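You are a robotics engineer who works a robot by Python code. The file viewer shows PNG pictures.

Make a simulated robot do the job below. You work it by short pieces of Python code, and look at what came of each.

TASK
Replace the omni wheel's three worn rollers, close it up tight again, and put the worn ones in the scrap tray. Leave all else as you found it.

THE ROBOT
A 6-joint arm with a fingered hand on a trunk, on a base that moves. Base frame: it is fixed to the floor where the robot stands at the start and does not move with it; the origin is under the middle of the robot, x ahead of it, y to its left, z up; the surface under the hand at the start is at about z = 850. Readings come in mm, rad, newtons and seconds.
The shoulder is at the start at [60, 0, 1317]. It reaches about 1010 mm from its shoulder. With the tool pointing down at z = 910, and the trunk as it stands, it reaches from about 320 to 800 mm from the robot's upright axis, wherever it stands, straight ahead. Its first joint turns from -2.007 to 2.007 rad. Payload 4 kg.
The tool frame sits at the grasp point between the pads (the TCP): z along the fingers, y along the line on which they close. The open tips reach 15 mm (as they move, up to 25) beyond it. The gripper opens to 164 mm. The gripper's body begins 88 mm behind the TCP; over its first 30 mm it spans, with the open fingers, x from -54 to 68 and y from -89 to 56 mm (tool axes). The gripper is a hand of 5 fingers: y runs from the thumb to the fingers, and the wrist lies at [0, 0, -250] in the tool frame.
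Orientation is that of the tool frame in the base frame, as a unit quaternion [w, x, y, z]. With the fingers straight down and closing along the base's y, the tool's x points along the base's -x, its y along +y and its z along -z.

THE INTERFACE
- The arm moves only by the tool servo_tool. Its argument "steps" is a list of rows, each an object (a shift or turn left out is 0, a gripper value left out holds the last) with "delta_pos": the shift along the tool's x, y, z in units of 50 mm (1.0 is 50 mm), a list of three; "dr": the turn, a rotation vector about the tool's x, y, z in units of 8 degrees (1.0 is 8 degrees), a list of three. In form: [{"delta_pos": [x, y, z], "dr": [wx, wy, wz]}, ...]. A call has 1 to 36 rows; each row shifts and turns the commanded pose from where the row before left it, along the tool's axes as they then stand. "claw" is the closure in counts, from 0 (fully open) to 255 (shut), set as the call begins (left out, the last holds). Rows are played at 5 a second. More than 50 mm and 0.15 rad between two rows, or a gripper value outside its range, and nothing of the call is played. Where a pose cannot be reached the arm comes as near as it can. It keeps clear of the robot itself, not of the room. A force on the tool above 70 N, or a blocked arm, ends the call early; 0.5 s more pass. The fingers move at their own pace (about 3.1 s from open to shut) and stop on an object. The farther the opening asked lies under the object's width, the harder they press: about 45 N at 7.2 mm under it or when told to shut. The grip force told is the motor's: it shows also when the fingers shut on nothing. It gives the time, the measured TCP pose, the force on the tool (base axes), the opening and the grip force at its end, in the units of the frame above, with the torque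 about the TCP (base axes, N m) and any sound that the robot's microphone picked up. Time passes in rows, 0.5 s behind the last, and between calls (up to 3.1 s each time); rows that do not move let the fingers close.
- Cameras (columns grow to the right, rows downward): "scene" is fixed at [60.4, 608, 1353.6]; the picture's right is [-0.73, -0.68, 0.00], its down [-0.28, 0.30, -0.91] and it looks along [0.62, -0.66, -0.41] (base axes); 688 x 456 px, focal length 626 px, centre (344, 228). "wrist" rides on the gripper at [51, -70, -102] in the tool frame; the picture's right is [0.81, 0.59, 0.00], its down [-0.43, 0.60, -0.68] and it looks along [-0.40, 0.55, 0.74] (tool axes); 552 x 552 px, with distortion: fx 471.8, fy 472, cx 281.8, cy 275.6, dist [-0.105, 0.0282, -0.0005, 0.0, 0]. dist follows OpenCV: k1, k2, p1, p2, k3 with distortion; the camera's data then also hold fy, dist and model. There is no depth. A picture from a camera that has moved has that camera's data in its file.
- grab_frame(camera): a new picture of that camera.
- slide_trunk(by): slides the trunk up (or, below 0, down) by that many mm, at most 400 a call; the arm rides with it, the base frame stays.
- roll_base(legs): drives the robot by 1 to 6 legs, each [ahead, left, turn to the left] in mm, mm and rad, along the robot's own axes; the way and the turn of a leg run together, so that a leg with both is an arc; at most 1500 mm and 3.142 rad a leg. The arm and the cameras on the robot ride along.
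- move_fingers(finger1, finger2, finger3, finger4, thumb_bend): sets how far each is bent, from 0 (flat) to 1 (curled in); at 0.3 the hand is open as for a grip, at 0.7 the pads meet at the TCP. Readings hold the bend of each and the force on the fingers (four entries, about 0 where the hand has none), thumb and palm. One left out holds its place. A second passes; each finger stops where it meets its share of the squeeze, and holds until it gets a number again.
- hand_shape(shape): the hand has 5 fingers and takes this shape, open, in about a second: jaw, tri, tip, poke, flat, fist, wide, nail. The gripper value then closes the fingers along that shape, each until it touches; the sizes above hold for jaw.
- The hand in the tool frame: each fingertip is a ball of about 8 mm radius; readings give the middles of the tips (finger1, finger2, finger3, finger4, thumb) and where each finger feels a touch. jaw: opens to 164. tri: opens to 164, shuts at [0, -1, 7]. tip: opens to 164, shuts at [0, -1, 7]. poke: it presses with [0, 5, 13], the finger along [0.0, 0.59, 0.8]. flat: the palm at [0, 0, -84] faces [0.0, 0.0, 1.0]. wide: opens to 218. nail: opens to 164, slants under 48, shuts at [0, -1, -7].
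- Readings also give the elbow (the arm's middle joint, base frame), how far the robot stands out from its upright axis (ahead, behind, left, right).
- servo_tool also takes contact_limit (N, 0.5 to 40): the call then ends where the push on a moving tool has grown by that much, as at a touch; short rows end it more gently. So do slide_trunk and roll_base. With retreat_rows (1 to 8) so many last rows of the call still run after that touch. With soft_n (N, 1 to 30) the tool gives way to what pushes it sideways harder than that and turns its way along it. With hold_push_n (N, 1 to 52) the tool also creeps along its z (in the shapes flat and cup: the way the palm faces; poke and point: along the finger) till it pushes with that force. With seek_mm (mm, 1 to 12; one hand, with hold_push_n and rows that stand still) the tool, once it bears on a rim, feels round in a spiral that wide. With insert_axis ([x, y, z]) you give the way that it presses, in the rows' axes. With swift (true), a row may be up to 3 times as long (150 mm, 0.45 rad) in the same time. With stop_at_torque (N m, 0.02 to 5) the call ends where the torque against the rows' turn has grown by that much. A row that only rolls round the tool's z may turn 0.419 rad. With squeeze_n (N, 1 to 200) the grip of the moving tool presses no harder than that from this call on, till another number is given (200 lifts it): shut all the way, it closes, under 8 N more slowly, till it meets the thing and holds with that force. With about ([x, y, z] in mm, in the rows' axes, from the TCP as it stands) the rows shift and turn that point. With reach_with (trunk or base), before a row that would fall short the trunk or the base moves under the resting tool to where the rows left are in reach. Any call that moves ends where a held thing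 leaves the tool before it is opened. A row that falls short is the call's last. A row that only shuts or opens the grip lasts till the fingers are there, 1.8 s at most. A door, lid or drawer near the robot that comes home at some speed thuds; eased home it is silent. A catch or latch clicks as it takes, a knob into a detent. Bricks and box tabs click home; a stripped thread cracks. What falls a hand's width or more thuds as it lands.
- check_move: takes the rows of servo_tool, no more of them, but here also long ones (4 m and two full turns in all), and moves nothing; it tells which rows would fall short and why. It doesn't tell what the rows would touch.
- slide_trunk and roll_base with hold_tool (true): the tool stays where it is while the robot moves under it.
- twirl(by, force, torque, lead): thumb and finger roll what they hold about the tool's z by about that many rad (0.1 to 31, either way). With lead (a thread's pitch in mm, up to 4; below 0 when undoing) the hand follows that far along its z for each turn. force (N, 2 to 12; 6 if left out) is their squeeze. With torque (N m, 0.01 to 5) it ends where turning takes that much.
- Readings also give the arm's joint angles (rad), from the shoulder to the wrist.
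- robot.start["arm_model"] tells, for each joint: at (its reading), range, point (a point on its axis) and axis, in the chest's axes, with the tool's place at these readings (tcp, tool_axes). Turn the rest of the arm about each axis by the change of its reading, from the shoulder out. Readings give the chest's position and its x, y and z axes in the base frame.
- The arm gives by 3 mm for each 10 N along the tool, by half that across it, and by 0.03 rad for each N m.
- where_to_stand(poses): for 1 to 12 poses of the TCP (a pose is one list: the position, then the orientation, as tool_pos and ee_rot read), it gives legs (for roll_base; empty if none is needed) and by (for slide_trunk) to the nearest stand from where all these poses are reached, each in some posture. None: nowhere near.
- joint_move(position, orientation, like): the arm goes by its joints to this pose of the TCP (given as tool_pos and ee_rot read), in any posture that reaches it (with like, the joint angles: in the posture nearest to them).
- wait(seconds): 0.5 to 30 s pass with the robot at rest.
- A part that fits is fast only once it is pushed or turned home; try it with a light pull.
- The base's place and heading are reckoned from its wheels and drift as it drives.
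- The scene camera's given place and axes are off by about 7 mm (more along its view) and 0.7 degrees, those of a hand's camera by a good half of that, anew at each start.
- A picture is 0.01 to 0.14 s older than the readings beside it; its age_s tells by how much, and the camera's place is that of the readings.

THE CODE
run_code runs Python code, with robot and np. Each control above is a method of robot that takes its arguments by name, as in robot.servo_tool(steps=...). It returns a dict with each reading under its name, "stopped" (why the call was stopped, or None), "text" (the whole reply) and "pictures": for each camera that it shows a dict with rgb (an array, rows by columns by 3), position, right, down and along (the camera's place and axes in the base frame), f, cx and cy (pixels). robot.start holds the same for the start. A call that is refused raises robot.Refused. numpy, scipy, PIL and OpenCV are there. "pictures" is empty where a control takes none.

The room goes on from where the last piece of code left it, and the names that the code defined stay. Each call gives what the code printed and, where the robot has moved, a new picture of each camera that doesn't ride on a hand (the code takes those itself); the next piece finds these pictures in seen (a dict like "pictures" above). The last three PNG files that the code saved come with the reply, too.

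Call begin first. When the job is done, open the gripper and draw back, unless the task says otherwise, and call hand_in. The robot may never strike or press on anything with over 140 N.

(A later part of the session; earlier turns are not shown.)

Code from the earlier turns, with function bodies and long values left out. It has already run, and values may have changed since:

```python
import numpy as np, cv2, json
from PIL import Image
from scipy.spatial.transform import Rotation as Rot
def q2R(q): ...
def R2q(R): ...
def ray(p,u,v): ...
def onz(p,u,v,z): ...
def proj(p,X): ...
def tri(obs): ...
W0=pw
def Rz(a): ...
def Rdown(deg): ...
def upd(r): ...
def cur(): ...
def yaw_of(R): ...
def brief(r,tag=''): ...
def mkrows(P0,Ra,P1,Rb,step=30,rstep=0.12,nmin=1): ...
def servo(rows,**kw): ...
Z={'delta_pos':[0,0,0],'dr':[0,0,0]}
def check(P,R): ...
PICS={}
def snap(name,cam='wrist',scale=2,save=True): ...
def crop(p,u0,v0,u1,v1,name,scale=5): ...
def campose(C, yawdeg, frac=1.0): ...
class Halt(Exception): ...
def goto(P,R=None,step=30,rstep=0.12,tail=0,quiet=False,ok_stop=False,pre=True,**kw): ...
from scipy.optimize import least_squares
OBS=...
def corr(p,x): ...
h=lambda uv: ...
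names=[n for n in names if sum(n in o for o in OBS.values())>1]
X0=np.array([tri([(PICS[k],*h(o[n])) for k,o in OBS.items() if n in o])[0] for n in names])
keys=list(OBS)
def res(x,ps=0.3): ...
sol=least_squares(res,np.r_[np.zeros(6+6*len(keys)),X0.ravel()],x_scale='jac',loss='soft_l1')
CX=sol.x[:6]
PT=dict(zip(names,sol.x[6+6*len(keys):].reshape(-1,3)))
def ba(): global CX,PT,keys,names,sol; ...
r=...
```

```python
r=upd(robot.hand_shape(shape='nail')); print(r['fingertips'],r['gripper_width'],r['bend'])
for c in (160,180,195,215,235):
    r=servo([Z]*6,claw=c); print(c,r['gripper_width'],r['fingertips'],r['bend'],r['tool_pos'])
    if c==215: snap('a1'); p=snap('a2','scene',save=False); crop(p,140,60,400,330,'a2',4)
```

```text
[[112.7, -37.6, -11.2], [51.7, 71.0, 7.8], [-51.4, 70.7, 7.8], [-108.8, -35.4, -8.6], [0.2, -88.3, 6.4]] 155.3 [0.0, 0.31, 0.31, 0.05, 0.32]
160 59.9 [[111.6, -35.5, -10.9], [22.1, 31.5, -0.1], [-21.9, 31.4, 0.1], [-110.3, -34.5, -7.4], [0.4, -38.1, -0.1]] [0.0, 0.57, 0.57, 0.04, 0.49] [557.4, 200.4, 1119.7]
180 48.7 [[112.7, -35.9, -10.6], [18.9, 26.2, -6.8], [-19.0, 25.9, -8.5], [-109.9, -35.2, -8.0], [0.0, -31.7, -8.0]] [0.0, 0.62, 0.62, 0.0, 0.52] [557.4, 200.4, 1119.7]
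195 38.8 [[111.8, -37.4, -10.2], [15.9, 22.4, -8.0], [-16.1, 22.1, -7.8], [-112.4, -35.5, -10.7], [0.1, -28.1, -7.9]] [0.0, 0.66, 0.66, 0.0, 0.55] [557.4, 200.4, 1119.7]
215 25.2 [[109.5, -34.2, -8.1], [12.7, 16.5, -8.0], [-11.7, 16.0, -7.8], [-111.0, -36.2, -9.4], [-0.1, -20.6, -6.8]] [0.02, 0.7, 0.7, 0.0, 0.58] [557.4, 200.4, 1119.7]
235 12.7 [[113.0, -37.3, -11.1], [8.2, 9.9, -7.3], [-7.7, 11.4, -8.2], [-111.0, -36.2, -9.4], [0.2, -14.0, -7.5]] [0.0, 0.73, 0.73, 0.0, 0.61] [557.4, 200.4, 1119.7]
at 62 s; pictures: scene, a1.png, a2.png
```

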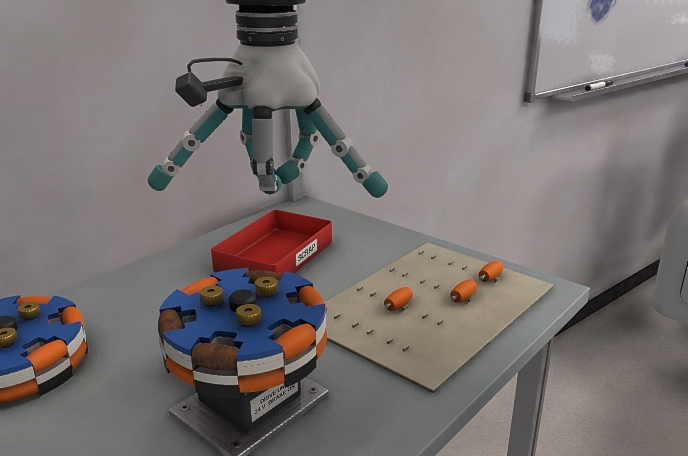

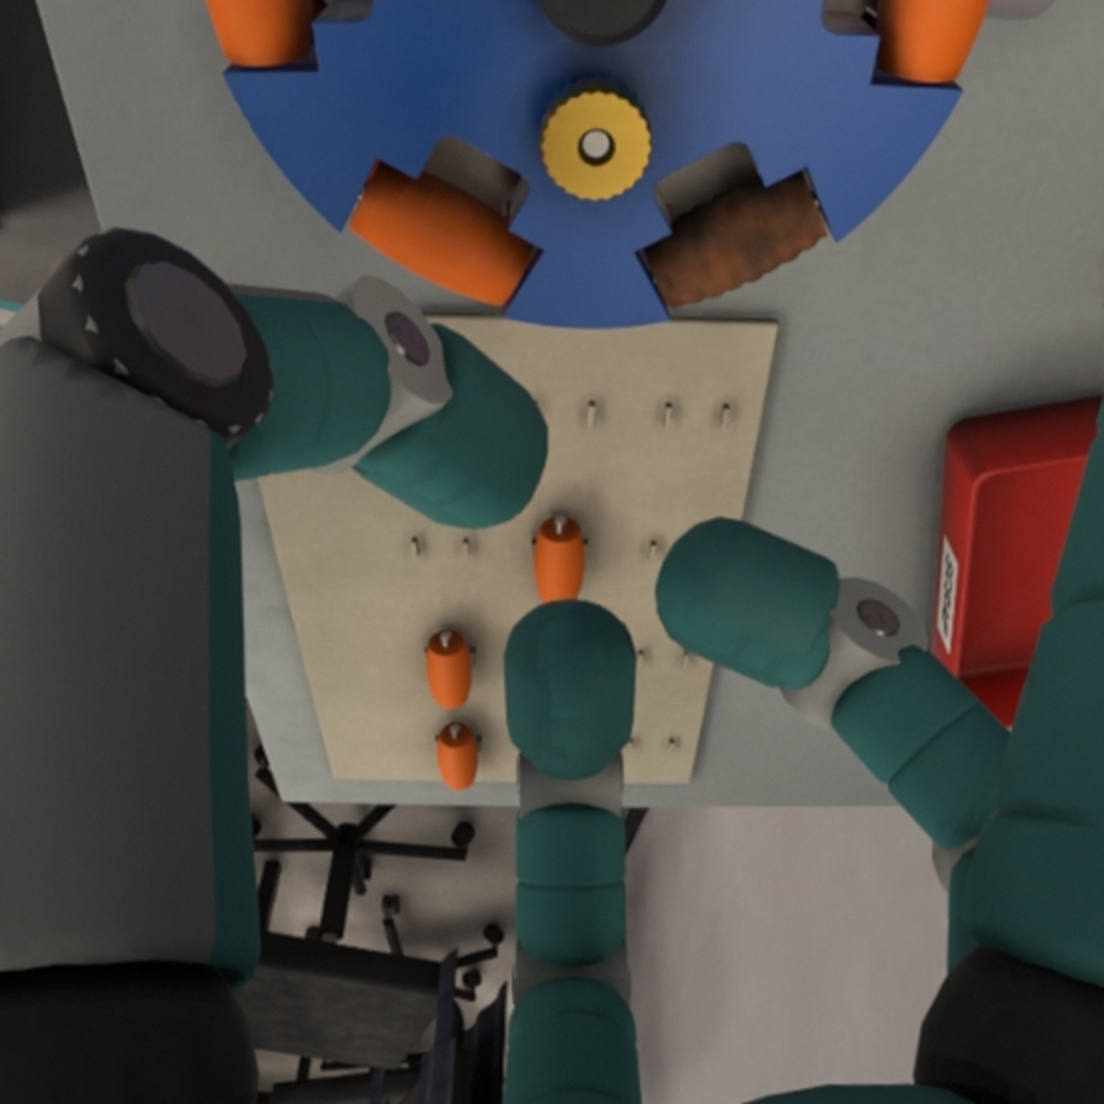

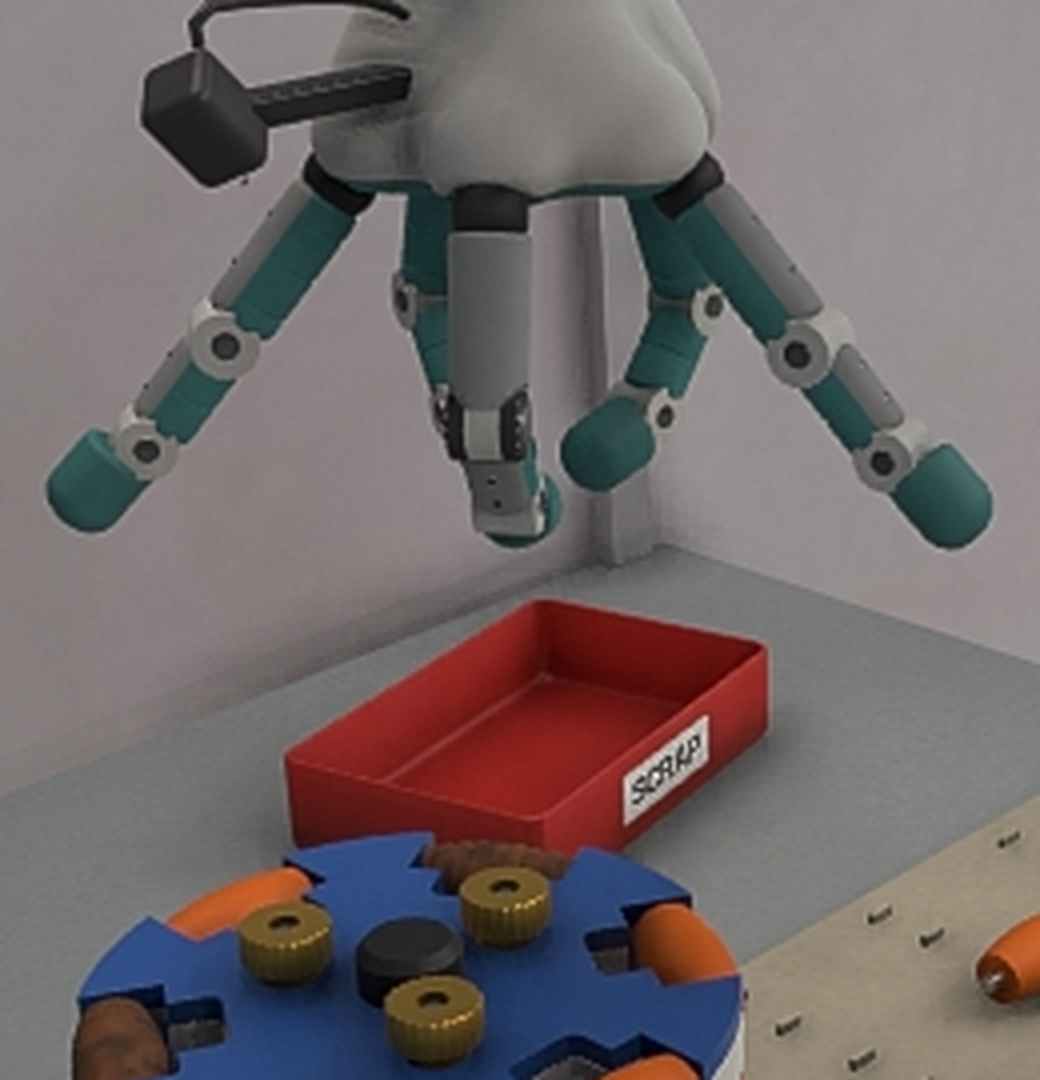

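```python
r=upd(robot.hand_shape(shape='tip'))
r=servo([Z]*4,claw=205); brief(r); print(r['joint angles'])
try:
    r=upd(robot.twirl(by=-1.0)); print(r['text'])
except robot.Refused as e: print('refused',e)
```

```text
t 66.8 pos [557.4, 200.4, 1119.7] yaw -139.8 F [-0.2, -0.1, -0.4] M [-0.01, -0.03, -0.01] w 32.9 g 0.2 stop None
    ['mean force: [0.1, -0.01, -0.1]', "joints allow a turn about the tool's z of: [1.745, -4.189]"]
[-0.379, 0.499, 0.0, 1.789, 0.003, 0.848, 1.244]
time: 76.6
tool_pos: [557.4, 200.4, 1119.7]
ee_rot: [-0.001, 0.939, 0.344, 0.002]
contact_force: [0.1, -0.3, 0.3]
mean force: [0.01, 0.05, 0.08]
moment: [0.0, 0.01, 0.02]
gripper_width: 0.1
grip_force: 8.3
shape: tip
bend: [0.27, 0.68, 0.67, 0.27, 0.7]
finger forces: [0.1, 0.1, 0.0, 0.0, 0.0, 0.1]
fingertips: [[88.7, -29.3, 4.9], [6.1, 3.5, 9.3], [-4.8, 3.4, 10.4], [-90.6, -29.3, 4.5], [0.3, -7.1, 6.8]]
joint angles: [-0.379, 0.499, 0.0, 1.789, 0.003, 0.848, 1.244]
elbow: [247.8, 75.3, 1608.4]
trunk travel left (down, up): [-845.0, 145.0]
robot x, y, heading: [1.8, 1.5, 0.001]
stands out: [620.0, 308.0, 317.0, 308.0]
chest position: [3.2, 1.9, 1317.1]
chest axes: [[1.0, 0.0, -0.0015], [0.0, 1.0, -0.0016], [0.0015, 0.0016, 1.0]]
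fingers rolled: 0.0
strokes: 0
stopped: the jaws are shut, and hold nothing
at 77 s; pictures: scene
```

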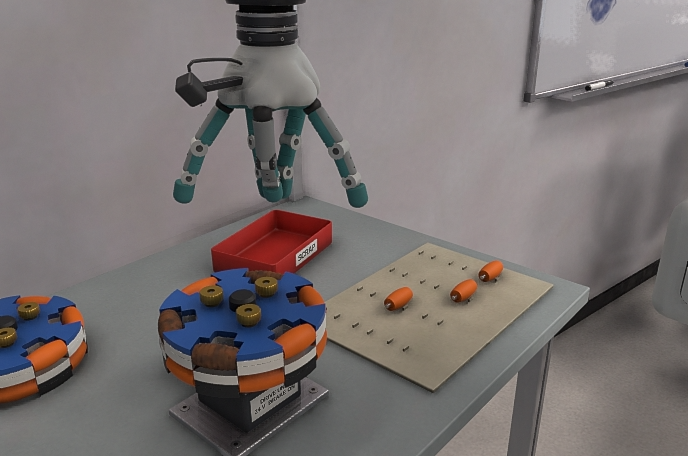

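```python
def cam(p): return corr(p,CX) if 'dist' in p else p
def rect(p,c,z,half=60,ppm=8,name=None,marks=(),circles=(),grid=10):
    q=cam(p); n=int(2*half*ppm)
    # picture: up = +x, left = +y
    a=(np.arange(n)+0.5)/ppm-half
    Xg=c[0]-a[:,None]+0*a[None,:]; Yg=c[1]-a[None,:]+0*a[:,None]
    uv=proj(q,np.c_[Xg.ravel(),Yg.ravel(),np.full(n*n,z)]).astype(np.float32)
    im=cv2.remap(p['rgb'],uv[:,0].reshape(n,n),uv[:,1].reshape(n,n),cv2.INTER_CUBIC)
    raw=im.copy()
    topx=lambda X:((c[1]-X[1]+half)*ppm-0.5,(c[0]-X[0]+half)*ppm-0.5)
    I=lambda uv:(int(round(uv[0]*16)),int(round(uv[1]*16)))
    if grid:
        for gx in np.arange(np.ceil((c[0]-half)/grid)*grid,c[0]+half,grid):
            v=int(round(topx((gx,0))[1])); cv2.line(im,(0,v),(12,v),(255,255,255),1); cv2.putText(im,'%d'%gx,(14,v+4),0,0.4,(255,255,255),1)
        for gy in np.arange(np.ceil((c[1]-half)/grid)*grid,c[1]+half,grid):
            u=int(round(topx((0,gy))[0])); cv2.line(im,(u,0),(u,12),(255,255,255),1); cv2.putText(im,'%d'%gy,(u-12,24),0,0.4,(255,255,255),1)
    for m in marks: u,v=topx(m); cv2.drawMarker(im,(int(round(u)),int(round(v))),(0,255,0),cv2.MARKER_CROSS,12,1)
    for m,rr in circles: cv2.circle(im,I(topx(m)),int(rr*ppm*16),(0,255,255),1,cv2.LINE_AA,4)
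    if name: Image.fromarray(im).save(name+'.png')
    return raw
def fine(P,R,tol=0.4,n=3,**kw):
    for i in range(n):
        r=goto(P,R,quiet=True,tail=2,**kw); P0,Ra=cur()
        if np.linalg.norm(P0-P)<tol and np.linalg.norm(Rot.from_matrix(Ra.T@R).as_rotvec())<0.005: break
    brief(r,'fine'); return r
WC=np.array([561.2,251.9]); NUT={k:PT[k].copy() for k in 'ABC'}
r=servo([Z]*8,claw=192)
r=fine(np.r_[NUT['B'][:2],1040],Rdown(-105)); print(r['fingertips'])
p=snap('a1'); rect(p,NUT['B'],1003,40,12,'a2',marks=[NUT['B']],circles=[(NUT['B'],12.7),(WC,14.5)])
p=snap('a3','scene',save=False); crop(p,150,170,340,400,'a3',5);
```

```text
fine t 81.7 pos [562.8, 216.2, 1039.9] yaw -104.9 F [-0.1, 0.1, 0.2] M [0.0, 0.0, -0.02] w 40.7 g 0.1 stop None
    ['mean force: [-0.55, -0.11, 0.33]', "joints allow a turn about the tool's z of: [2.269, -3.665]"]
[[113.1, -35.8, -11.4], [16.4, 21.5, 6.9], [-16.7, 23.2, 7.0], [-113.1, -36.9, -11.2], [0.6, -28.3, 6.0]]
at 82 s; pictures: scene, a1.png, a2.png, a3.png
```

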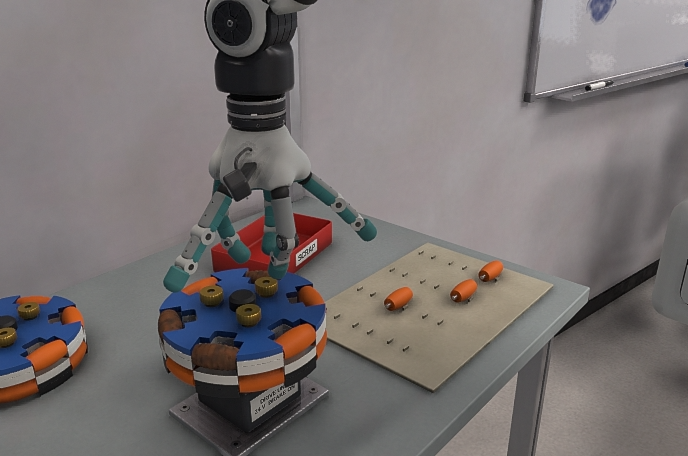

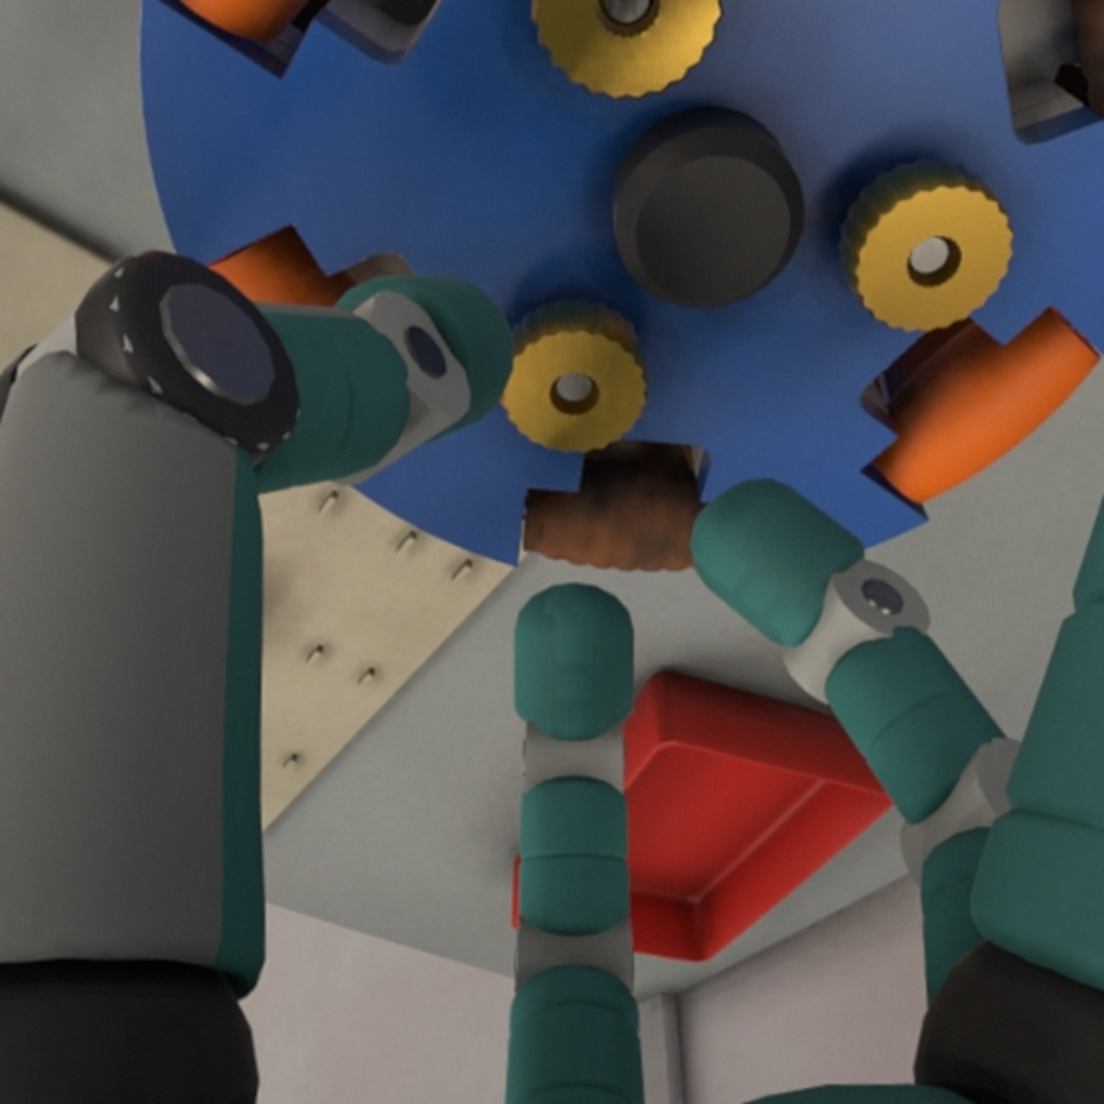

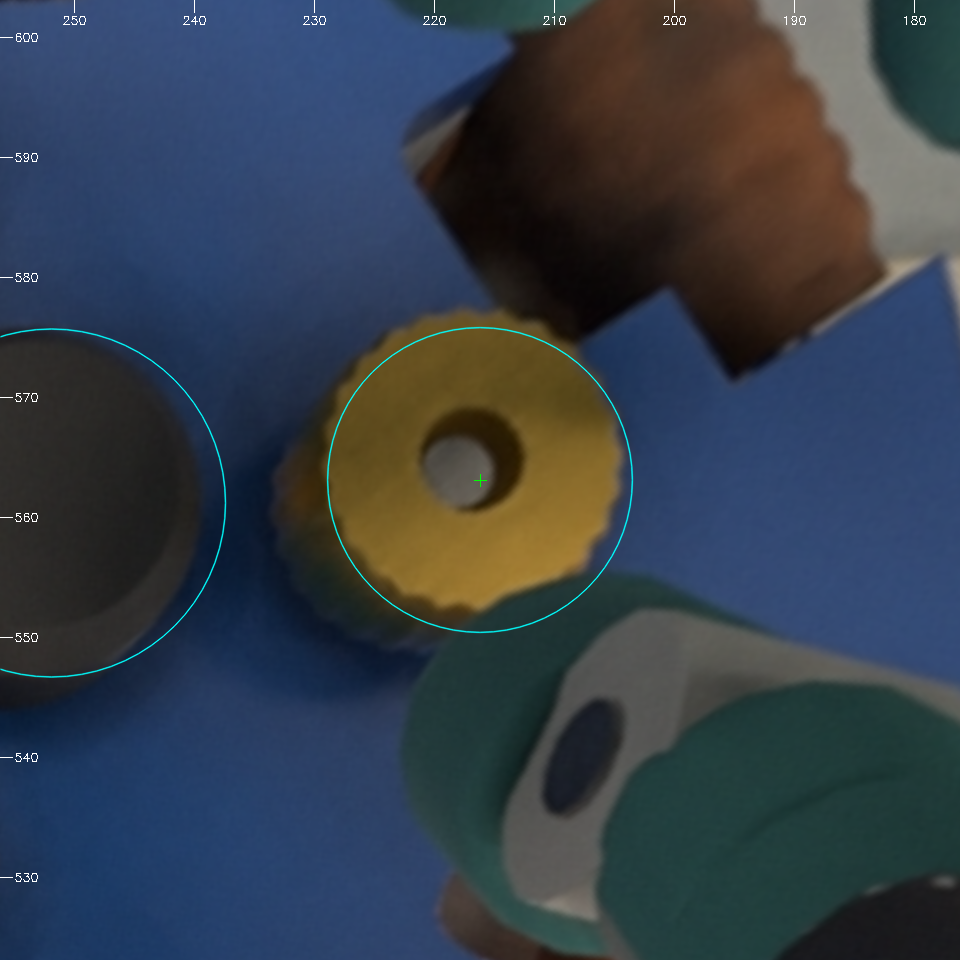

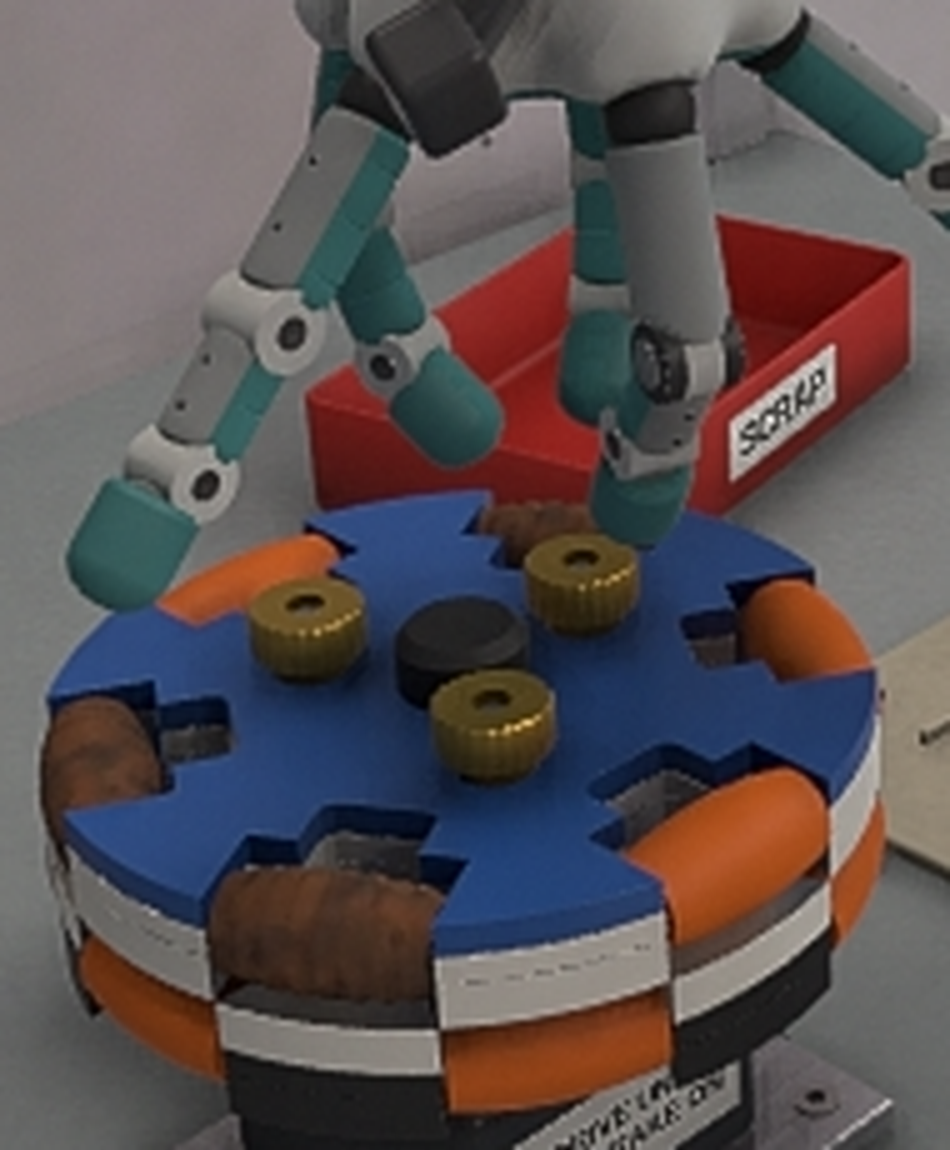

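```python
from scipy.ndimage import map_coordinates, gaussian_filter
def circfit(P,it=4,thr=0.35):
    keep=np.ones(len(P),bool)
    for i in range(it):
        A=np.c_[2*P[keep],np.ones(keep.sum())]; s=np.linalg.lstsq(A,(P[keep]**2).sum(1),rcond=None)[0]
        c=s[:2]; rr=np.sqrt(s[2]+c@c); e=np.linalg.norm(P-c,axis=1)-rr
        keep=np.abs(e)<max(thr,2*np.std(e[keep]))
    return c,rr,np.std(e[keep]),keep.mean()
def sample(p,ch,X):
    uv=proj(cam(p),X.reshape(-1,3)); ok=(uv>1).all(1)&(uv<550).all(1)
    return map_coordinates(ch,[uv[:,1],uv[:,0]],order=1,mode='nearest').reshape(X.shape[:-1]),ok.all()
def nuthole(p,c0,z,search=4):
    im=p['rgb'].astype(float); ch=gaussian_filter(im[...,0]-im[...,2],0.5)
    th=np.linspace(0,2*np.pi,48,endpoint=False); U=np.c_[np.cos(th),np.sin(th)]
    g=np.arange(-search,search+.01,0.5); C=np.array([[c0[0]+a,c0[1]+b] for a in g for b in g])
    f=lambda rr:sample(p,ch,np.concatenate([C[:,None,:]+rr*U[None],np.full((len(C),48,1),z)],2))
    o,ok=f(5.6); i,_=f(3.0)
    if not ok: return None
    c=C[np.argmax(np.percentile(o,15,axis=1)-np.percentile(i,85,axis=1))]
    for k in range(2):
        rs=np.arange(2.6,6.4,0.1); X=np.concatenate([c+rs[None,:,None]*U[:,None,:],np.full((48,len(rs),1),z)],2)
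        v,_=sample(p,ch,X); d=np.maximum(np.gradient(v,axis=1),0); j=d.argmax(1)
        w=d*(np.abs(np.arange(len(rs))[None]-j[:,None])<=6); re=(w**2*rs).sum(1)/((w**2).sum(1)+1e-9)
        c,rr,sd,kp=circfit(c+re[:,None]*U)
    return c,rr,sd,kp,np.percentile(v[:,-1],10)
print(nuthole(PICS['a1'],NUT['B'],1003))
r=servo([Z]*6,claw=110)
CAL=[]
for i,(yaw,z) in enumerate([(-150,1045),(-195,1045),(-150,1075),(-105,1075),(-60,1045),(-15,1045),(30,1045),(75,1045),(30,1075),(-30,1075),(-80,1035),(-105,1045)]):
    r=goto([WC[0],WC[1],z],Rdown(yaw),quiet=True,tail=4)
    p=snap('c%d'%i,save=False); CAL.append('c%d'%i); P,R=cur()
    print(i,P,R.T@(p['position']-P),[(k,np.round(o[0]-NUT[k][:2],2),round(o[1],2),round(o[2],2)) for k in 'ABC' for o in [nuthole(p,NUT[k],1003)] if o and o[2]<0.2])
```

```text
(array([564.81, 216.87]), np.float64(4.262888693437669), np.float64(0.10366117345578757), np.float64(0.9375), np.float64(65.92984720931535))
0 [ 562.7  250.3 1042.5] [  52.36  -70.07 -102.93] [('A', array([ 2.5 , -1.28]), np.float64(4.33), np.float64(0.05)), ('B', array([ 2.02, -1.97]), np.float64(4.23), np.float64(0.09)), ('C', array([ 1.59, -1.25]), np.float64(4.32), np.float64(0.07))]
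1 [ 560.8  252.3 1046.6] [  50.47  -72.22 -100.72] [('A', array([1.01, 0.47]), np.float64(4.29), np.float64(0.05)), ('B', array([0.91, 0.42]), np.float64(4.21), np.float64(0.09)), ('C', array([0.83, 0.62]), np.float64(4.19), np.float64(0.08))]
2 [ 560.7  251.4 1075.2] [  52.9   -72.02 -100.97] [('A', array([1.67, 0.38]), np.float64(4.24), np.float64(0.05)), ('B', array([1.38, 0.4 ]), np.float64(4.17), np.float64(0.1)), ('C', array([1.46, 0.59]), np.float64(4.21), np.float64(0.09))]
3 [ 561.1  251.5 1074.8] [  53.06  -69.85 -101.7 ] [('A', array([1.58, 0.18]), np.float64(4.23), np.float64(0.06)), ('B', array([ 1.31, -0.07]), np.float64(4.17), np.float64(0.09)), ('C', array([1.41, 0.25]), np.float64(4.26), np.float64(0.05))]
4 [ 561.3  253.9 1044.5] [  51.73  -69.16 -101.91] [('A', array([2.59, 1.7 ]), np.float64(4.29), np.float64(0.09)), ('B', array([2.27, 1.03]), np.float64(4.31), np.float64(0.08)), ('C', array([2.02, 1.9 ]), np.float64(4.3), np.float64(0.09))]
5 [ 561.2  250.2 1045.6] [  50.95  -68.6  -101.78] [('A', array([1.24, 1.77]), np.float64(4.25), np.float64(0.14)), ('B', array([0.81, 1.21]), np.float64(4.33), np.float64(0.05)), ('C', array([0.47, 1.81]), np.float64(4.26), np.float64(0.04))]
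6 [ 560.6  253.4 1045. ] [  50.09  -71.35 -101.35] [('A', array([0.47, 0.05]), np.float64(4.25), np.float64(0.08)), ('B', array([ 0.09, -0.2 ]), np.float64(4.32), np.float64(0.04)), ('C', array([0.06, 0.15]), np.float64(4.15), np.float64(0.09))]
7 [ 561.8  251.  1045.7] [  48.65  -70.13 -101.64] [('A', array([0.07, 2.05]), np.float64(4.26), np.float64(0.08)), ('B', array([-0.4 ,  1.43]), np.float64(4.31), np.float64(0.05)), ('C', array([-0.55,  1.98]), np.float64(4.17), np.float64(0.08))]
8 [ 563.1  251.3 1073.4] [  51.51  -69.   -102.14] [('A', array([-0.15, -0.19]), np.float64(4.19), np.float64(0.1)), ('B', array([-0.36, -0.31]), np.float64(4.26), np.float64(0.03)), ('C', array([-0.36, -0.18]), np.float64(4.11), np.float64(0.08))]
9 [ 559.   252.4 1076. ] [  52.05  -68.64 -101.77] [('A', array([1.03, 1.21]), np.float64(4.21), np.float64(0.12)), ('C', array([0.7 , 1.48]), np.float64(4.22), np.float64(0.05))]
10 [ 562.2  252.5 1035.4] [  51.53  -70.35 -101.5 ] [('A', array([1.9, 0.5]), np.float64(4.26), np.float64(0.09)), ('B', array([1.7 , 0.13]), np.float64(4.29), np.float64(0.1)), ('C', array([1.71, 0.63]), np.float64(4.25), np.float64(0.11))]
11 [ 561.6  251.  1045.3] [  51.54  -72.17 -102.61] [('A', array([ 1.38, -0.52]), np.float64(4.31), np.float64(0.07)), ('B', array([ 1.01, -1.27]), np.float64(4.25), np.float64(0.1)), ('C', array([ 0.7 , -0.53]), np.float64(4.34), np.float64(0.05))]
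at 112 s; pictures: scene
```

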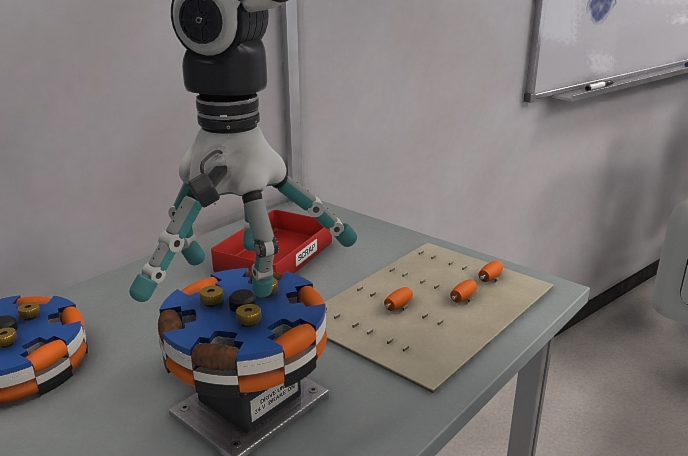

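```python
EST={'P':cur()[0],'R':cur()[1],'vp':0.8**2,'vr':0.002**2,'last':None}
LOG=[]
def advance(rows):
    P,R=EST['P'].copy(),EST['R'].copy()
    for w in rows:
        P=P+R@(np.array(w.get('delta_pos',[0,0,0]))*50); R=R@Rot.from_rotvec(np.array(w.get('dr',[0,0,0]))*np.radians(8)).as_matrix()
    EST['P'],EST['R']=P,R
def fuse(r,qp=0.05,qr=0.0002):
    Pm,Rm=np.array(r['tool_pos']),q2R(r['ee_rot'])
    if EST['last'] is not None and np.allclose(Pm,EST['last'],atol=0.25): return
    EST['last']=Pm
    e=Pm-EST['P']; er=Rot.from_matrix(Rm@EST['R'].T).as_rotvec(); LOG.append((e,er))
    EST['vp']+=qp**2; EST['vr']+=qr**2
    k=EST['vp']/(EST['vp']+0.8**2); EST['P']=EST['P']+k*e; EST['vp']*=1-k
    k=EST['vr']/(EST['vr']+0.002**2); EST['R']=Rot.from_rotvec(k*er).as_matrix()@EST['R']; EST['vr']*=1-k
def reset_est():
    EST.update(P=cur()[0],R=cur()[1],vp=0.8**2,vr=0.002**2,last=cur()[0])
def mv(P,R=None,step=30,rstep=0.12,tail=2,quiet=True,ok_stop=False,pre=True,fz=True,nmin=1,**kw):
    if R is None: R=EST['R']
    rows=mkrows(EST['P'],EST['R'],P,R,step,rstep,nmin)+[Z]*tail
    if pre and len(rows)<=36:
        t=robot.check_move(steps=rows)['text']
        if not t.startswith('every row'): raise Halt(t)
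    while rows:
        r=servo(rows[:36],**kw)
        if r['stopped'] or 'out of reach' in r['text']:
            reset_est(); brief(r,'mv STOP')
            if ok_stop and 'out of reach' not in r['text']: return r
            raise Halt(r['text'])
        advance(rows[:36]); rows=rows[36:]
    if fz: fuse(r)
    if not quiet: brief(r,'mv')
    return r
def snap(name,cam='wrist',scale=2,save=True):
    p=robot.grab_frame(camera=cam)['pictures'][cam]; p['tool']=cur(); p['est']=(EST['P'].copy(),EST['R'].copy()); PICS[name]=p
    if save:
        h_,w_=p['rgb'].shape[:2]; Image.fromarray(p['rgb']).resize((w_*scale,h_*scale),Image.LANCZOS).save(name+'.png')
    return p
CAL2=[]
seq=[(-105,1060,0,0),(-150,1045,0,0),(-195,1045,0,0),(-225,1060,0,0),(-150,1075,10,10),(-105,1075,-10,0),(-60,1045,0,0),(-15,1045,0,0),(30,1045,0,0),(75,1045,0,0),(30,1075,-15,0),(-30,1065,0,10),(-80,1035,0,0),(-105,1045,0,0),(-105,1060,0,0)]
for i,(yaw,z,dx,dy) in enumerate(seq):
    r=mv([WC[0]+dx,WC[1]+dy,z],Rdown(yaw),tail=4)
    p=snap('d%d'%i,save=False); CAL2.append('d%d'%i)
    print(i,LOG[-1][0],LOG[-1][1]*1000,EST['R'].T@(p['position']-EST['P']))
```

```text
0 [-2.4 -0.7  0.2] [ 1.22 -1.59  5.2 ] [  51.41  -69.93 -101.6 ]
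1 [ 0.5  0.1 -1.6] [ 0.   -0.   -3.55] [  53.34  -71.14 -101.44]
2 [-0.3  1.  -0.2] [-3.44  4.49  3.17] [  50.99  -72.05 -101.18]
3 [-1.2 -0.3 -0.9] [1.53 3.7  1.36] [  49.99  -71.02 -101.15]
4 [2.4 1.9 1.6] [-0.52  1.93 -3.55] [  53.13  -70.44 -101.84]
5 [-0.1  0.2  0.3] [-1.59 -1.22 -2.  ] [  52.83  -71.08 -101.68]
6 [ 1.9 -0.2  1.2] [-1.73  1.   -2.76] [  52.22  -68.32 -103.23]
7 [-0.1  1.   1.2] [-3.97  0.52 -3.04] [  50.68  -68.87 -101.82]
8 [0.  1.3 1. ] [ 2.97 -3.35  0.31] [  49.59  -69.18 -102.62]
9 [ 0.8 -0.3  1. ] [-0.37 -2.8   2.39] [  48.62  -70.42 -101.88]
10 [0.8 1.3 0.9] [ 1.04 -3.86  0.31] [  50.72  -69.58 -102.53]
11 [0.3 0.9 0.4] [-2.97 -3.35 -0.31] [  52.56  -68.94 -102.58]
12 [-0.1  0.6  1.5] [-5.39 -3.31 -3.2 ] [  53.11  -69.91 -101.32]
13 [ 1.4 -0.  -0. ] [0.74 5.61 0.81] [  54.11  -69.34 -101.86]
14 [ 0.8  1.5 -1.4] [1.96 4.02 0.81] [  53.21  -70.37 -101.48]
at 144 s; pictures: scene
```

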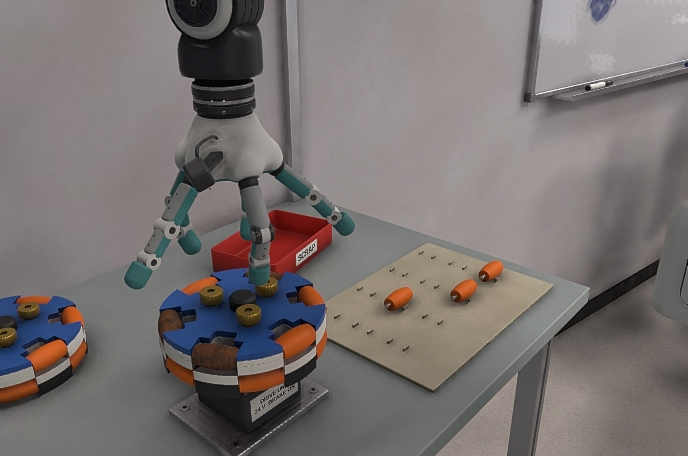

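```python
OB2=[]
for k in CAL2:
    p=PICS[k]
    for n in 'ABC':
        o=nuthole(p,NUT[n],1003)
        if o and o[2]<0.2 and 4<o[1]<4.5: OB2.append((k,n,proj(cam(p),np.r_[o[0],1003])[0]))
print(len(OB2))
Cn=np.mean([PICS[k]['est'][1].T@np.c_[PICS[k]['right'],PICS[k]['down'],PICS[k]['along']] for k in CAL2],0); U,_,Vt=np.linalg.svd(Cn); Cn=U@Vt
cn=np.array([51.3,-70.2,-101.9])
def camfrom(p,P,R,x):
    q=dict(p); M=R@Cn; q['position']=P+R@cn; q['right'],q['down'],q['along']=M.T; return corr(q,x)
def res2(x,src):
    out=[]; X=dict(zip('ABC',x[6:15].reshape(3,3)))
    for k,n,uv in OB2:
        q=camfrom(PICS[k],*PICS[k]['est'],x[:6]) if src=='est' else corr(PICS[k],x[:6])
        out+=list(proj(q,X[n])[0]-uv)
    out+=list((x[:3]-CX[:3])/2)+list((x[3:6]-CX[3:])/0.004)
    return np.array(out)
for src in ('cam','est'):
    s2=least_squares(res2,np.r_[CX,np.ravel([NUT[n] for n in 'ABC'])],args=(src,),x_scale='jac')
    print(src,'rms px',np.sqrt(np.mean(s2.fun[:-6]**2)),s2.x[:3],np.degrees(s2.x[3:6]),s2.x[6:].reshape(3,3))
for (k,n,uv),e in zip(OB2,s2.fun[:-6].reshape(-1,2)): print(k,n,e,end=' | ')
```

```text
44
cam rms px 1.437530010541381 [-0.4  -2.89 -5.3 ] [ 0.06 -0.32  0.22] [[ 592.92  272.45 1000.65]
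 [ 563.53  215.47 1000.45]
 [ 528.94  269.37 1000.39]]
est rms px 1.1091468317664257 [-0.88 -1.21 -3.14] [ 0.18 -0.18  0.13] [[ 591.44  270.4  1003.82]
 [ 562.84  214.86 1003.87]
 [ 529.04  267.23 1003.94]]
d0 A [-0.82 -0.42] | d0 B [-0.89 -0.46] | d0 C [-1.39 -0.49] | d1 A [-0.81 -1.28] | d1 B [-0.91 -1.04] | d1 C [-0.47 -1.22] | d2 A [-0.25  0.97] | d2 B [-0.18  0.87] | d2 C [0.43 1.32] | d3 A [1.84 0.86] | d3 B [0.8  0.58] | d3 C [1.82 0.49] | d4 A [ 0.94 -0.6 ] | d4 B [0.3  0.19] | d4 C [ 0.23 -0.57] | d5 A [-0.82  0.54] | d5 B [-0.69  0.31] | d5 C [-0.81  0.41] | d6 A [-1.94  1.51] | d6 B [-1.75  1.33] | d6 C [-2.    1.97] | d7 A [-0.1   0.13] | d7 B [-0.11  0.05] | d7 C [0.26 0.65] | d8 A [0.12 0.95] | d8 B [0.29 1.02] | d8 C [0.17 0.97] | d9 A [ 0.67 -1.01] | d9 B [ 0.52 -1.25] | d9 C [ 0.66 -0.83] | d10 A [-0.67  1.21] | d10 B [-0.81  1.02] | d10 C [-0.53  0.93] | d11 A [-0.1   0.28] | d11 C [ 0.08 -0.17] | d12 A [-0.94  0.4 ] | d12 B [-1.34  0.23] | d12 C [-1.25 -0.41] | d13 A [ 1.35 -0.34] | d13 B [ 1.59 -0.57] | d13 C [1.55 0.19] | d14 A [ 2.15 -2.89] | d14 B [ 1.99 -2.76] | d14 C [ 2.05 -3.1 ] |
at 144 s; pictures: none, as the robot has not moved
```

```python
HX=s2.x[:6].copy(); NUT=dict(zip('ABC',s2.x[6:].reshape(3,3).copy())); WC=np.mean([NUT[n][:2] for n in 'ABC'],0); print(WC)
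def cam(p):
    if 'dist' not in p: return p
    if 'est' in p: return camfrom(p,*p['est'],HX)
    return corr(p,CX)
def mf(r): return np.array(r.get('mean force',r['contact_force']))
def nutoff(p,which='ABC'):
    out={}
    for n in which:
        o=nuthole(p,NUT[n],NUT[n][2])
        if o and o[2]<0.2 and 4<o[1]<4.5: out[n]=o[0]-NUT[n][:2]
    return out
r=servo([Z]*5,claw=192)
r=mv(np.r_[NUT['B'][:2],1035],Rdown(-105),tail=3)
p=snap('a1',save=False); print(nutoff(p))
r=mv(np.r_[NUT['B'][:2],1012],step=8,tail=3); print(mf(r),r['finger forces'])
p=snap('a1',save=False); print(nutoff(p))
for z in (1008,1006,1005,1004,1003,1002,1001):
    r=mv(np.r_[NUT['B'][:2],z],tail=4,fz=False); print(z,r['tool_pos'],mf(r),r['finger forces'])
    if abs(mf(r)[2])>1.5: break
snap('a1'); p=snap('a3','scene',save=False); crop(p,190,230,320,340,'a3',8); print(r['text'])
```

```text
[561.11 250.83]
{'A': array([ 0.43, -1.29]), 'B': array([ 0.32, -1.53])}
[0.27 0.14 0.36] [0.1, 0.1, 0.0, 0.1, 0.0, 0.0]
{'A': array([ 0.18, -0.55])}
1008 [563.9, 214.8, 1008.9] [ 0.23 -0.19  0.03] [0.0, 0.0, 0.1, 0.0, 0.0, 0.0]
1006 [563.1, 214.9, 1006.0] [-0.02 -0.24  0.05] [0.1, 0.1, 0.1, 0.0, 0.0, 0.0]
1005 [563.0, 215.4, 1005.3] [ 0.27 -0.03 -0.22] [0.1, 0.0, 0.1, 0.0, 0.0, 0.0]
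1004 [563.4, 215.8, 1005.2] [ 0.09 -0.04 -0.32] [0.1, 0.0, 0.0, 0.1, 0.0, 0.0]
1003 [563.3, 214.9, 1003.7] [ 0.1   0.08 -0.05] [0.0, 0.0, 0.1, 0.0, 0.1, 0.0]
1002 [563.4, 214.1, 1003.2] [ 0.21 -0.24  2.03] [0.0, 0.1, 0.2, 0.1, 0.0, 0.0]
time: 156.0
tool_pos: [563.4, 214.1, 1003.2]
ee_rot: [-0.001, 0.793, 0.609, -0.001]
contact_force: [0.7, -0.1, 3.2]
mean force: [0.21, -0.24, 2.03]
moment: [-0.03, -0.07, 0.01]
gripper_width: 41.1
grip_force: 0.0
shape: tip
bend: [0.0, 0.6, 0.6, 0.0, 0.6]
finger forces: [0.0, 0.1, 0.2, 0.1, 0.0, 0.0]
fingertips: [[113.2, -36.8, -10.7], [16.8, 22.9, 6.0], [-17.0, 22.3, 6.0], [-113.1, -36.9, -11.2], [0.5, -28.4, 7.0]]
joint angles: [-0.4, 0.74, 0.0, 1.742, 0.003, 0.658, 0.656]
elbow: [305.0, 103.1, 1551.3]
joints allow a turn about the tool's z of: [2.269, -3.665]
trunk travel left (down, up): [-845.0, 145.0]
robot x, y, heading: [1.8, 1.5, 0.001]
stands out: [632.0, 308.0, 345.0, 308.0]
chest position: [3.3, 1.9, 1317.1]
chest axes: [[1.0, 0.0, -0.0016], [0.0, 1.0, -0.0016], [0.0016, 0.0016, 1.0]]
at 156 s; pictures: scene, a1.png, a3.png
```

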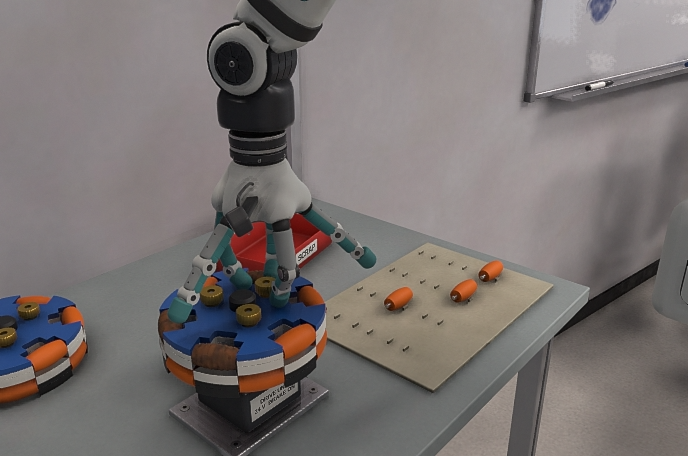

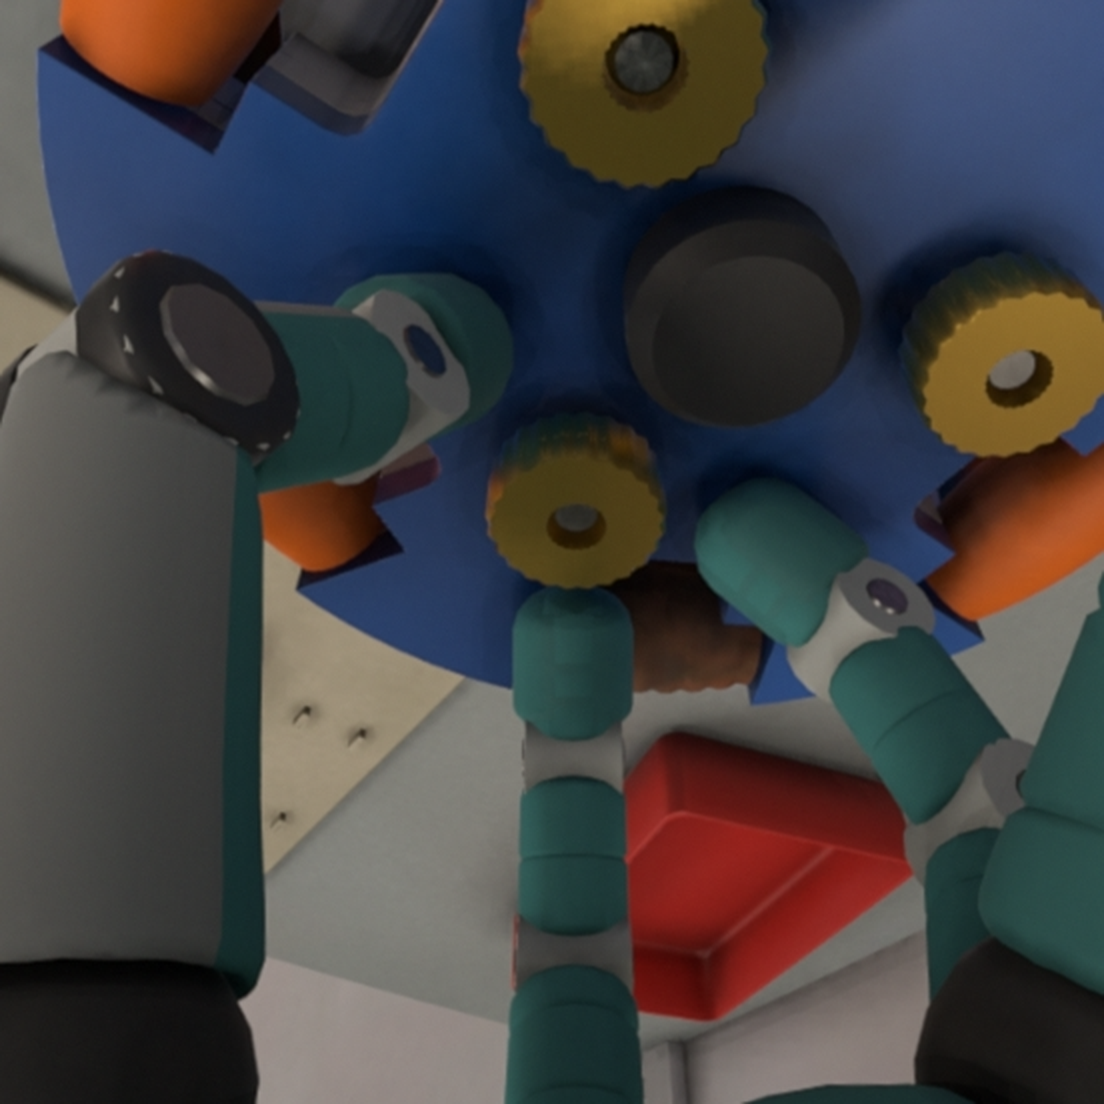

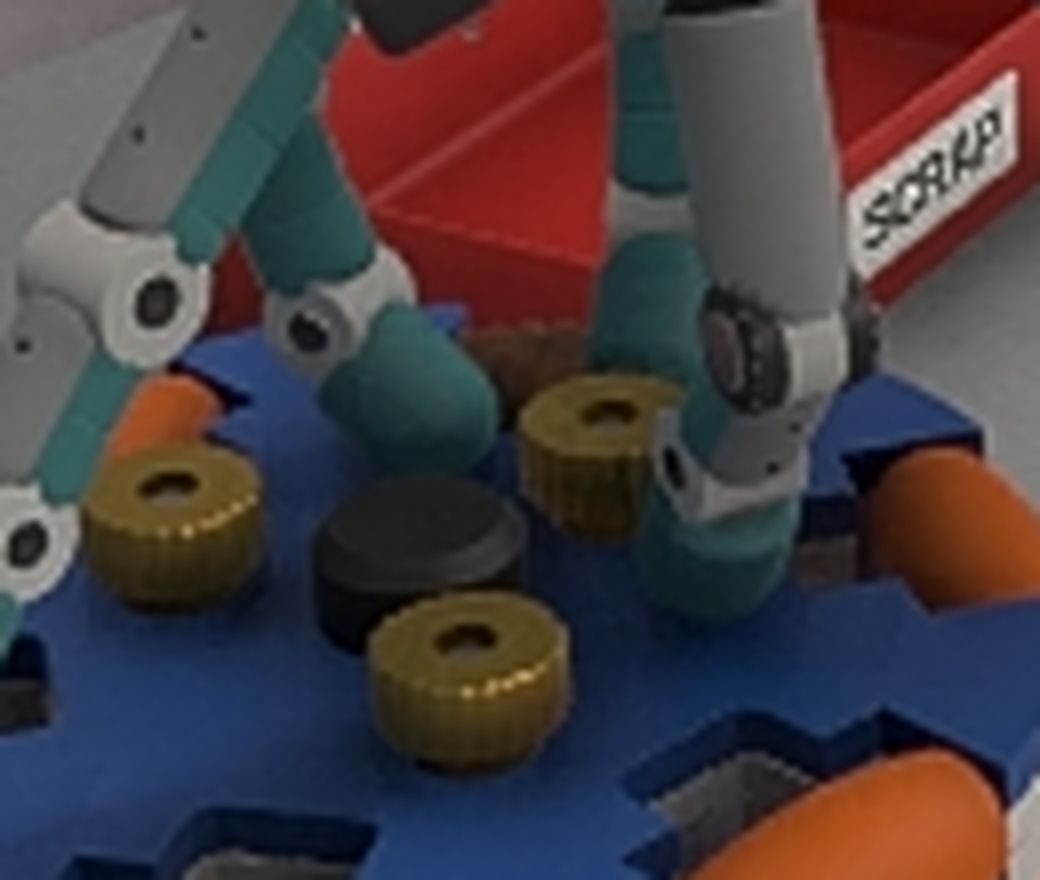

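```python
def nuthole(p,c0,z,search=4):
    im=p['rgb'].astype(float); ch=np.log(np.maximum(gaussian_filter((im[...,0]+im[...,1])/2-im[...,2],0.5),0)+12)*60
    th=np.linspace(0,2*np.pi,48,endpoint=False); U=np.c_[np.cos(th),np.sin(th)]
    g=np.arange(-search,search+.01,0.5); C=np.array([[c0[0]+a,c0[1]+b] for a in g for b in g])
    f=lambda rr:sample(p,ch,np.concatenate([C[:,None,:]+rr*U[None],np.full((len(C),48,1),z)],2))
    o,ok=f(5.2); i,_=f(3.4)
    if not ok: return None
    c=C[np.argmax(np.percentile(o-i,20,axis=1)+0.3*np.mean(np.clip(o-i,-40,40),axis=1))]
    for k in range(2):
        rs=np.arange(3.3,5.4,0.1); X=np.concatenate([c+rs[None,:,None]*U[:,None,:],np.full((48,len(rs),1),z)],2)
        v,_=sample(p,ch,X); d=np.maximum(np.gradient(v,axis=1),0); j=d.argmax(1)
        w=d*(np.abs(np.arange(len(rs))[None]-j[:,None])<=6); re=(w**2*rs).sum(1)/((w**2).sum(1)+1e-9)
        c,rr,sd,kp=circfit(c+re[:,None]*U)
    return c,rr,sd,kp,np.percentile(v[:,-1],10)
r=mv(np.r_[NUT['B'][:2],1005.7],tail=2)
r=mv(np.r_[NUT['B'][:2],1005.7],Rdown(-127),tail=3); print(mf(r))
p=snap('a1'); print([nuthole(p,NUT[n],NUT[n][2]) for n in 'ABC'])
rect(p,NUT['B'],NUT['B'][2],40,12,'a2',marks=[NUT['B']],circles=[(NUT['B'],12.7),(NUT['B'],4.25)]);
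```

```text
[0.17 0.32 0.43]
[(array([592.39, 270.95]), np.float64(4.218331309396481), np.float64(0.04499337425568382), np.float64(1.0), np.float64(277.7616605108706)), (array([563.54, 215.33]), np.float64(4.156343625175038), np.float64(0.1299625480156387), np.float64(0.8541666666666666), np.float64(244.1797353940919)), None]
at 158 s; pictures: scene, a1.png, a2.png
```

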